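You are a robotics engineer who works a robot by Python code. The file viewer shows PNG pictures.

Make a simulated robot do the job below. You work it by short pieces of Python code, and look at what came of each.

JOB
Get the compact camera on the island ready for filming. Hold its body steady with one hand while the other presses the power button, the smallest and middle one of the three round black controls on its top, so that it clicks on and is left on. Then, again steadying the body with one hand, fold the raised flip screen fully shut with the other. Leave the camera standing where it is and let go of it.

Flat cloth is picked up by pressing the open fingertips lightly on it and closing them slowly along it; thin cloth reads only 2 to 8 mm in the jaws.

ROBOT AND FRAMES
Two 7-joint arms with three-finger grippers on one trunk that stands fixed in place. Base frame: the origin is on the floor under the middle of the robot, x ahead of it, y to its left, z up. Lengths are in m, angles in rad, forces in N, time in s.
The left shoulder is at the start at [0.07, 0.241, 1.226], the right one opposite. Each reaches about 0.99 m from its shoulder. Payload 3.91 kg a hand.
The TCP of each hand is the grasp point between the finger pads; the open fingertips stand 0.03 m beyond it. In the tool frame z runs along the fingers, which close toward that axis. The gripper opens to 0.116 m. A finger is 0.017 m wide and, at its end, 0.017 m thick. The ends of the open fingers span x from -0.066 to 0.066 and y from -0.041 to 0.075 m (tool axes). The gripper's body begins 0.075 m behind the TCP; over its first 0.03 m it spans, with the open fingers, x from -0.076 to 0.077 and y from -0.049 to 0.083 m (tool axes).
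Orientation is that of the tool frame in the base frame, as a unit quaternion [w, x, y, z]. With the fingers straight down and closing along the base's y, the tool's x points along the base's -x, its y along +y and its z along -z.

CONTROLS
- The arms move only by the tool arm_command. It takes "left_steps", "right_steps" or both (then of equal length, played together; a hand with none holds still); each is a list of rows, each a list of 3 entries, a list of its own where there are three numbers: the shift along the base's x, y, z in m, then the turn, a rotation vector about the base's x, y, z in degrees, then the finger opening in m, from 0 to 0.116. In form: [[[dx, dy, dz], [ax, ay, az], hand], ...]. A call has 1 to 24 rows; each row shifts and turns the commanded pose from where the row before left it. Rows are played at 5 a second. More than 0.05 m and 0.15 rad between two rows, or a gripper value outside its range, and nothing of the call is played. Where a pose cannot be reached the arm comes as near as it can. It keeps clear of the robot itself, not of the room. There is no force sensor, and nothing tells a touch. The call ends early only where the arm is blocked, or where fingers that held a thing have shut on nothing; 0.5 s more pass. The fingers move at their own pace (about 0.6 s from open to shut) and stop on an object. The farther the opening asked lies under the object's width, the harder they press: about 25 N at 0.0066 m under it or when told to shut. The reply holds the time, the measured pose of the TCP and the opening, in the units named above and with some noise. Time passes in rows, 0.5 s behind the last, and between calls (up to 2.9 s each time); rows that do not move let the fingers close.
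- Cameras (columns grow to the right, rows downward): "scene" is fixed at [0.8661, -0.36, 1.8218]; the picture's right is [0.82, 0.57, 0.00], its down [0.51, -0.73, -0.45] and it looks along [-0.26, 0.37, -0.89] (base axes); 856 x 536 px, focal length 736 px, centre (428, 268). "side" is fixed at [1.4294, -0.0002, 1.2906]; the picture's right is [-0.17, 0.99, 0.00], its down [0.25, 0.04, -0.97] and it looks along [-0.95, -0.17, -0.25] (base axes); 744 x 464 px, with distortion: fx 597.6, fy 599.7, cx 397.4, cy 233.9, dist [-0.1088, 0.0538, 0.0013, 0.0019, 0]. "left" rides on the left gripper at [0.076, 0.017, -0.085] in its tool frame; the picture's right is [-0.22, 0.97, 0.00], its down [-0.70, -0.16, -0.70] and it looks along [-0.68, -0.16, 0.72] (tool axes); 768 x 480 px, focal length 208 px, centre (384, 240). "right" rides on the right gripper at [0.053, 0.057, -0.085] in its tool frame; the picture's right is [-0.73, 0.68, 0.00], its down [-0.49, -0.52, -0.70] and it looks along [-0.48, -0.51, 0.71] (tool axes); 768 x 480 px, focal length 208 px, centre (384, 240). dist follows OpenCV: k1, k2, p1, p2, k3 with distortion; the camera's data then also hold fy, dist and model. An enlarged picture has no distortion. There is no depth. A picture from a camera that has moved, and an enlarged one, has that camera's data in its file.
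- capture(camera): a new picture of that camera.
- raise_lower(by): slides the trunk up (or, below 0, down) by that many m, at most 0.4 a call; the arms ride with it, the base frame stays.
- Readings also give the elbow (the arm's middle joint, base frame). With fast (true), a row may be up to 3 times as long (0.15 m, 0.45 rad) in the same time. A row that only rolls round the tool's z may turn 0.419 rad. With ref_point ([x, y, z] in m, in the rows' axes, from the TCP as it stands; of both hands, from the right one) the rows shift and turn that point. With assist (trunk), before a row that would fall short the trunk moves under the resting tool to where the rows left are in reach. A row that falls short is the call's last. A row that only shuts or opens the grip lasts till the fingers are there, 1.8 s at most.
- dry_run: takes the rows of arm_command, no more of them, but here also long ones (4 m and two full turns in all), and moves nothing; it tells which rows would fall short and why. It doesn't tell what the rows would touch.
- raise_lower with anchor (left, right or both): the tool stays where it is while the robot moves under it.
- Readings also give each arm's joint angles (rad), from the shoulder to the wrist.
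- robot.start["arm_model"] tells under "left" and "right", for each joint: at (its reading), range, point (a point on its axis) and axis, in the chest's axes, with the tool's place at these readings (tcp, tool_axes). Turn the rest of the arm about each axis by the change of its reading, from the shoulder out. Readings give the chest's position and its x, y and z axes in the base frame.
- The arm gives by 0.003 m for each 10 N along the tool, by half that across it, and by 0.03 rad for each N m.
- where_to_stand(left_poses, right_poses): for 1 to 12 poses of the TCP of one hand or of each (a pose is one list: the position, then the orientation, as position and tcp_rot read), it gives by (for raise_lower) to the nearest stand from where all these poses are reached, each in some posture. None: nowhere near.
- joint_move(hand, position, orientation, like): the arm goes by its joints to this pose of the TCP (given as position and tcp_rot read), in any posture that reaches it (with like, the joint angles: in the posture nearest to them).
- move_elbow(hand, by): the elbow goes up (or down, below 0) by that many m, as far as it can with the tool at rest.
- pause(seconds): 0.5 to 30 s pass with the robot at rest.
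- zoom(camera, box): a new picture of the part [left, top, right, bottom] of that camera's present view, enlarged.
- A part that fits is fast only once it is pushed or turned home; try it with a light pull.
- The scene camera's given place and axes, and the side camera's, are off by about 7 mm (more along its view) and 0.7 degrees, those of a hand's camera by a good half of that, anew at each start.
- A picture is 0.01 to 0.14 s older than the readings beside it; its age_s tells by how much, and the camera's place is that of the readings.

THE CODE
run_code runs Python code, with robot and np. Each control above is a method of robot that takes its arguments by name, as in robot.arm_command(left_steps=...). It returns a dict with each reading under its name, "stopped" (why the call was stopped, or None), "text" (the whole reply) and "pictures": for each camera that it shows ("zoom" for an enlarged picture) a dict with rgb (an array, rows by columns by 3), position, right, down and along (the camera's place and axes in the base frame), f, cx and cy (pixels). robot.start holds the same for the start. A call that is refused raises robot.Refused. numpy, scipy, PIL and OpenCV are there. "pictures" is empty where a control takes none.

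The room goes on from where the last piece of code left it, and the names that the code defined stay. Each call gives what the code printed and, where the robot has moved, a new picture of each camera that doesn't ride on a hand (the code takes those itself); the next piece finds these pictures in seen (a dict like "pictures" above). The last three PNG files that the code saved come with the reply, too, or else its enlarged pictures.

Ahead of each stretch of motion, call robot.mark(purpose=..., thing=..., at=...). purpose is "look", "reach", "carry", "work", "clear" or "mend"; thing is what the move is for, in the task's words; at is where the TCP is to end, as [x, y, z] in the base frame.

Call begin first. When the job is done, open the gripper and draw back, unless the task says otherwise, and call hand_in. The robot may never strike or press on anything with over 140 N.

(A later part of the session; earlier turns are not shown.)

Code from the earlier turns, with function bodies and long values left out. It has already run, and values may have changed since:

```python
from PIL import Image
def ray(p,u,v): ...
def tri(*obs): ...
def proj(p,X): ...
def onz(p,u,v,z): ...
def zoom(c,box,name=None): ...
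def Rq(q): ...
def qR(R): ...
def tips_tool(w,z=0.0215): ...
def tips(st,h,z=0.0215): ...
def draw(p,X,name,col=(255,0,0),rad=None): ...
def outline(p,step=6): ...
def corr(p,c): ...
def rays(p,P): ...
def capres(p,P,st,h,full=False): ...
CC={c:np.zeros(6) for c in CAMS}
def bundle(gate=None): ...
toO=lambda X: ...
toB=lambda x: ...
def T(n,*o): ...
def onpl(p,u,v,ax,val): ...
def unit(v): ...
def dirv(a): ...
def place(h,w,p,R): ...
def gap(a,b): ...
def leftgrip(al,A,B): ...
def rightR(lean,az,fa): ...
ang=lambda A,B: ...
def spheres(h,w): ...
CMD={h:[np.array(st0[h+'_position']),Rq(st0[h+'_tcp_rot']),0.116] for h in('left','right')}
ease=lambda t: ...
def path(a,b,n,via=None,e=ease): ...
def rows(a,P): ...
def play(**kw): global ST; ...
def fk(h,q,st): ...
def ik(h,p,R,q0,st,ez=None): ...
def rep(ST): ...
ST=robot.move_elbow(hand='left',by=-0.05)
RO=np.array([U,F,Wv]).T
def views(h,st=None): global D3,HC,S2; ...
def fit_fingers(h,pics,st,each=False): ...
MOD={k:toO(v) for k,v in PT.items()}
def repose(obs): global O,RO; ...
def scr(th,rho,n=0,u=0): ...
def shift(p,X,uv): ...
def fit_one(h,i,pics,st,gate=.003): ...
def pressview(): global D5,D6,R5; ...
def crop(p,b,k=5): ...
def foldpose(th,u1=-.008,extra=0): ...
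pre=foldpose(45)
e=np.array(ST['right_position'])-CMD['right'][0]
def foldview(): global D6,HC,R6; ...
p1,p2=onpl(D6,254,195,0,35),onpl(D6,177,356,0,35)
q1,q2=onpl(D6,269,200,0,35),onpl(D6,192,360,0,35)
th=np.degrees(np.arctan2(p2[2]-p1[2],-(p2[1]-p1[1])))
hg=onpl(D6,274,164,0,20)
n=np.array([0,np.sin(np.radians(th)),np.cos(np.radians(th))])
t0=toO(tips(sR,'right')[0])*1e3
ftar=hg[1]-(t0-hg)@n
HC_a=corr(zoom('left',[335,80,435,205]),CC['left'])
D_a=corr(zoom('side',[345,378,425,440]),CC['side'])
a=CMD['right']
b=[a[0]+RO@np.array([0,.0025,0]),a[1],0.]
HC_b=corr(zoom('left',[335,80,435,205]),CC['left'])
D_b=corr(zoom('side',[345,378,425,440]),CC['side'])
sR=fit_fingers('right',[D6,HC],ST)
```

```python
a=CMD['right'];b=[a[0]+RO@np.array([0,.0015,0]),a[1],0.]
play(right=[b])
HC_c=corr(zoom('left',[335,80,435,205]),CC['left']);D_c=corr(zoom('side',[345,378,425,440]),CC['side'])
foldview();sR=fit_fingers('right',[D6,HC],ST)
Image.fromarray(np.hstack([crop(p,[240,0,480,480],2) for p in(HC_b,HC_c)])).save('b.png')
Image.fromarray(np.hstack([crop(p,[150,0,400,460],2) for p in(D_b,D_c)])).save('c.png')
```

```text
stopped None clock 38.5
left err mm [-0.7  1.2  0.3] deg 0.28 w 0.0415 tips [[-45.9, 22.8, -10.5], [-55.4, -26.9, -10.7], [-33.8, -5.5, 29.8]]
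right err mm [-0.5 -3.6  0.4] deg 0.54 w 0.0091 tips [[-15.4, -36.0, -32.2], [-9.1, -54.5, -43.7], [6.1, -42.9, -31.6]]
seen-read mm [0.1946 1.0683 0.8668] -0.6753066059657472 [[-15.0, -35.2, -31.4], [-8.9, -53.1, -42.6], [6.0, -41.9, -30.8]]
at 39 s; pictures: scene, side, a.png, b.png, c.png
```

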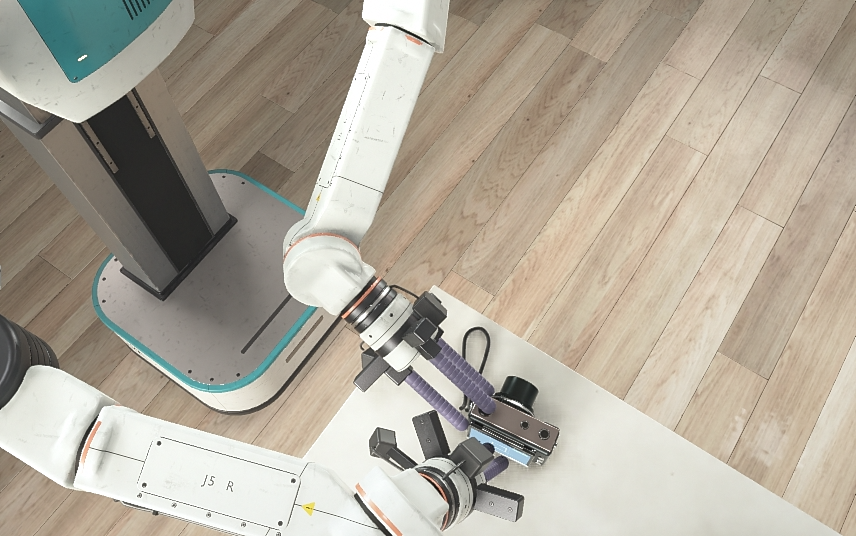

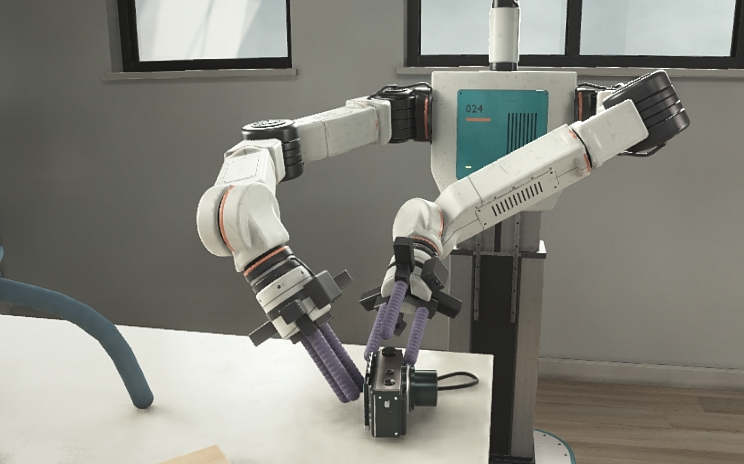

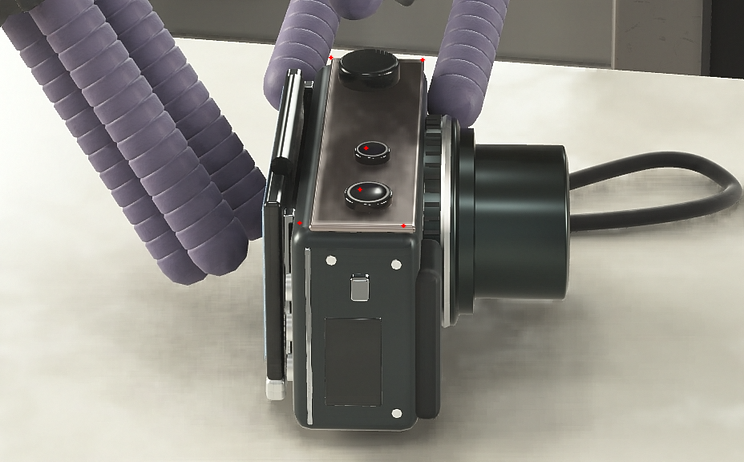

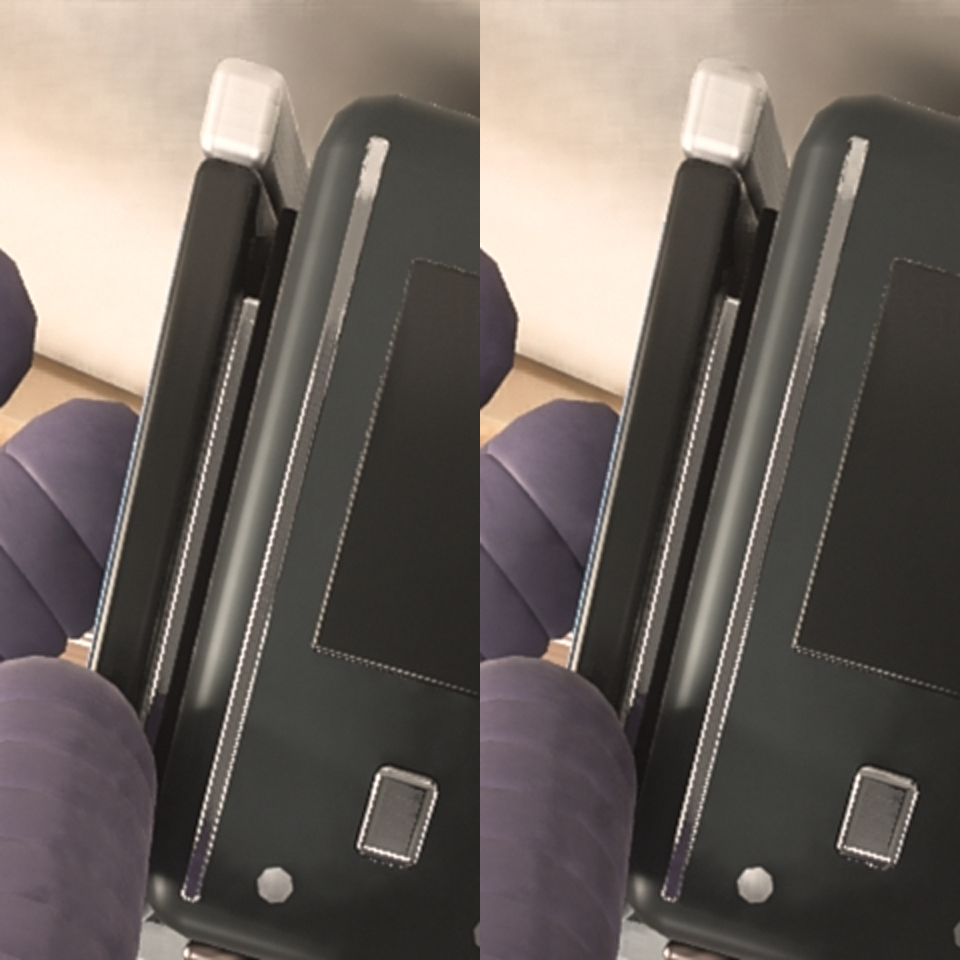

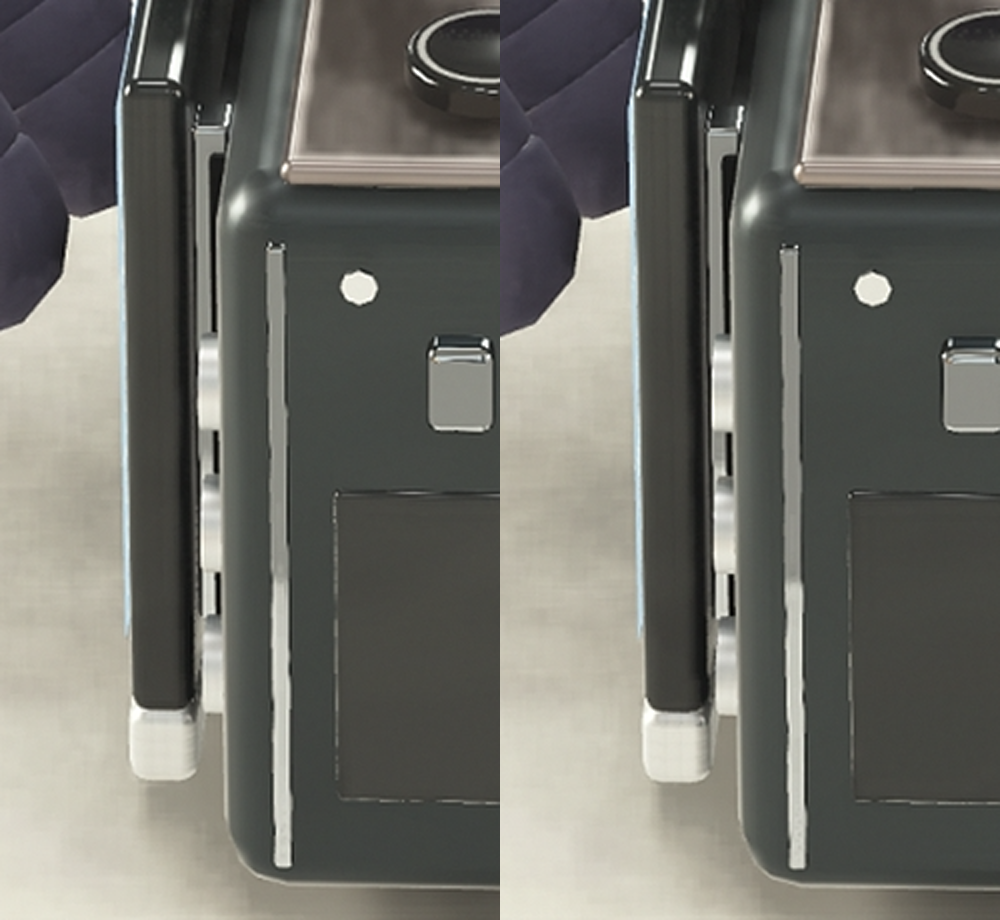

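```python
a=CMD['right'];endR=[a[0]+np.array([-.09,-.09,.15]),a[1],.116]
PR=path(a,endR,11,via=a[0]+np.array([0,-.06,.03]))
for i,p in enumerate(PR): p[2]=float(np.clip((i-4)/5,0,1)*.116)
l=CMD['left'];endL=[l[0]+np.array([-.11,.04,.12]),l[1],.116]
PLr=path(l,endL,10,via=l[0]-l[1][:,2]*.07)
for i,p in enumerate(PLr): p[2]=.06+float(np.clip((i-2)/5,0,1))*.056
PLr=[list(l)]*3+[[l[0],l[1],.048],[l[0],l[1],.06],[l[0],l[1],.06],[l[0],l[1],.06]]+PLr
PR=PR+[endR]*(len(PLr)-len(PR))
g=[round(float(gap(place('left',x[2],x[0],x[1]),place('right',max(.009,y[2]),y[0],y[1]))),3) for x,y in zip(PLr,PR)];print(g)
dr=robot.dry_run(left_steps=rows(l,PLr),right_steps=rows(a,PR))['text'];print(dr)
if min(g)>.015 and 'every row' in dr:
    robot.mark(purpose='clear',thing='camera',at=endR[0].tolist())
    play(left=PLr,right=PR)
    SF=corr(zoom('scene',[445,385,570,475],'a'),CC['scene']);DF=corr(zoom('side',[325,335,455,445],'b'),CC['side']);D_d=corr(zoom('side',[345,378,425,440]),CC['side'])
    Image.fromarray(np.hstack([crop(p,[150,0,400,460],2) for p in(D_c,D_d)])).save('c.png')
```

```text
[0.023, 0.025, 0.026, 0.028, 0.035, 0.049, 0.065, 0.065, 0.066, 0.068, 0.073, 0.078, 0.084, 0.077, 0.07, 0.067, 0.067]
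every row is in reach
stopped None clock 44.6
left err mm [ 2.2 -2.2  0.3] deg 0.14 w 0.116 tips [[-148.6, 105.0, 92.2], [-170.4, -8.1, 92.3], [-121.1, 41.1, 184.0]]
right err mm [-2.3 -1.2  1.1] deg 0.65 w 0.1155 tips [[-155.2, -78.0, 133.4], [-122.8, -171.2, 74.8], [-45.9, -112.8, 136.7]]
at 45 s; pictures: scene, side, a.png, b.png, c.png
```

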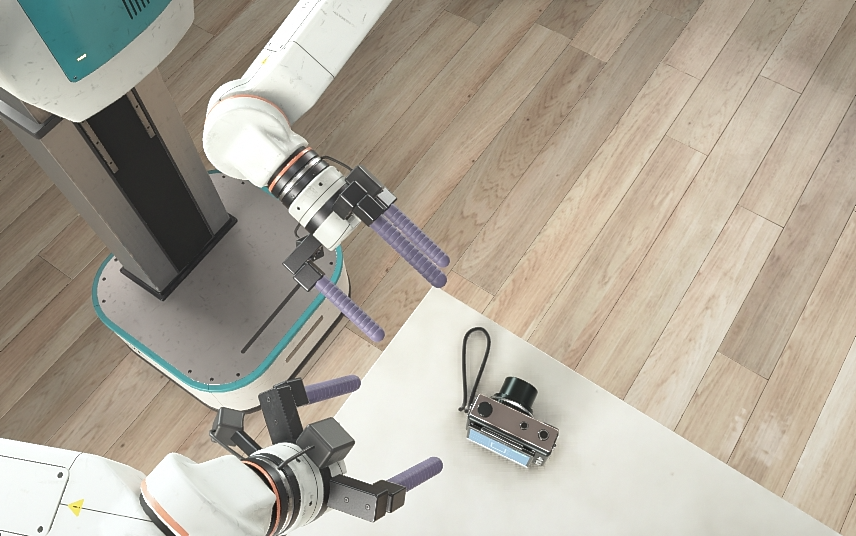

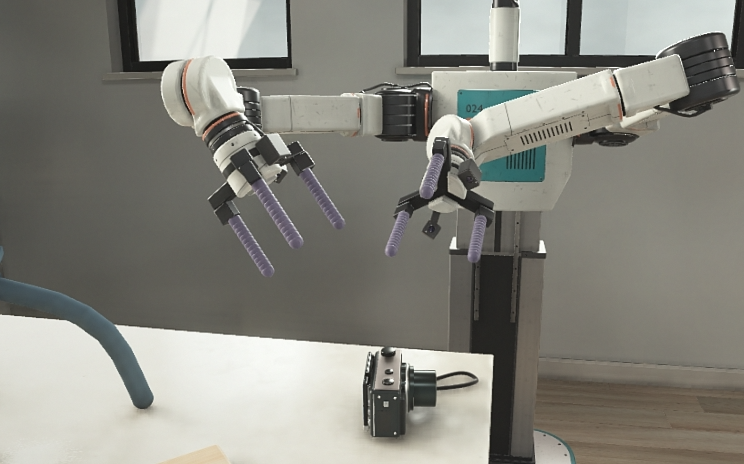

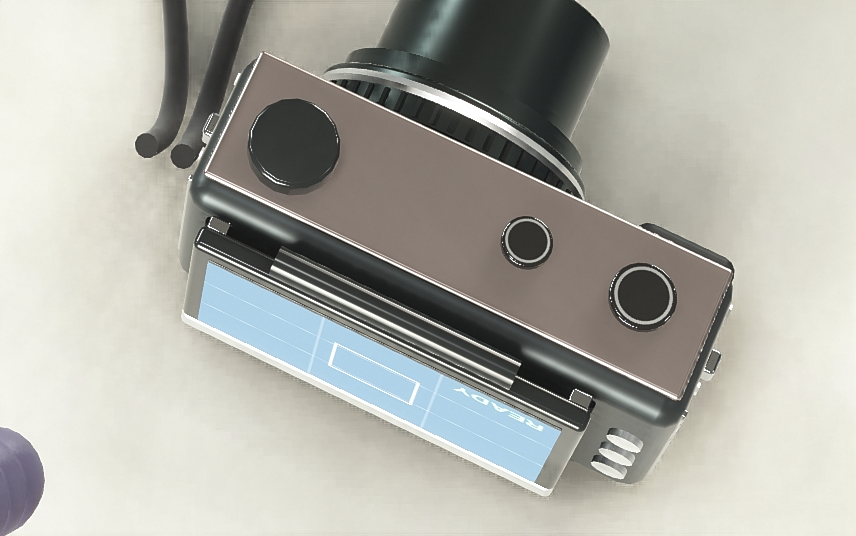

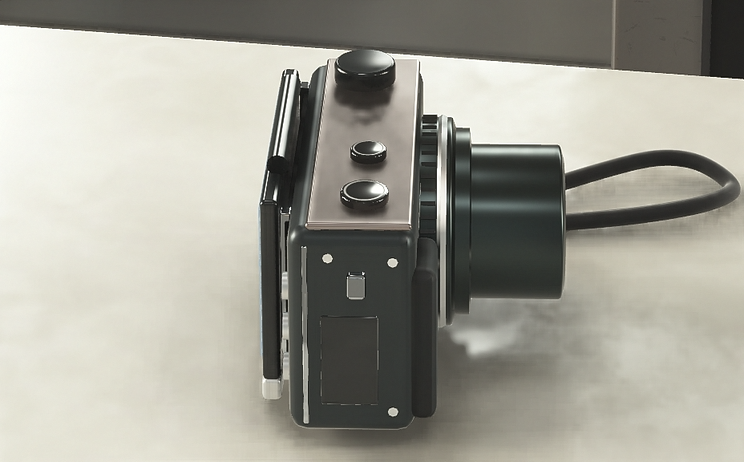

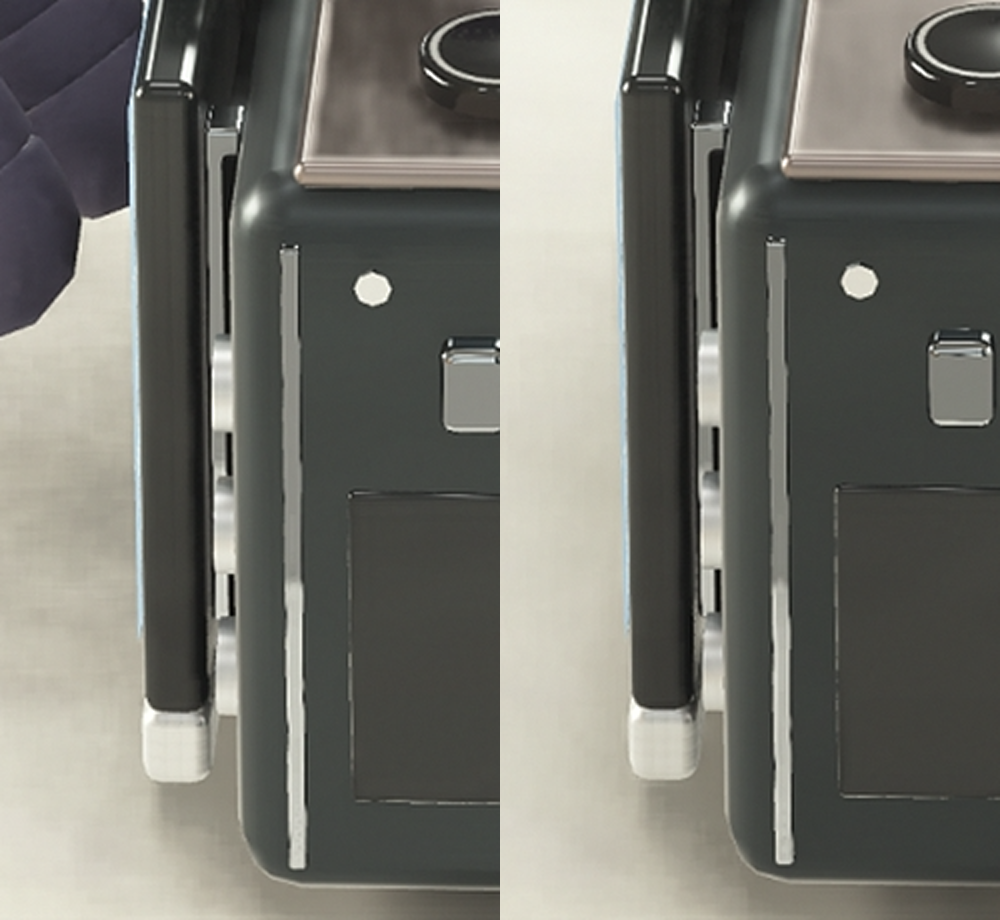

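Request:
hand_in()

```text
Handed in.
```

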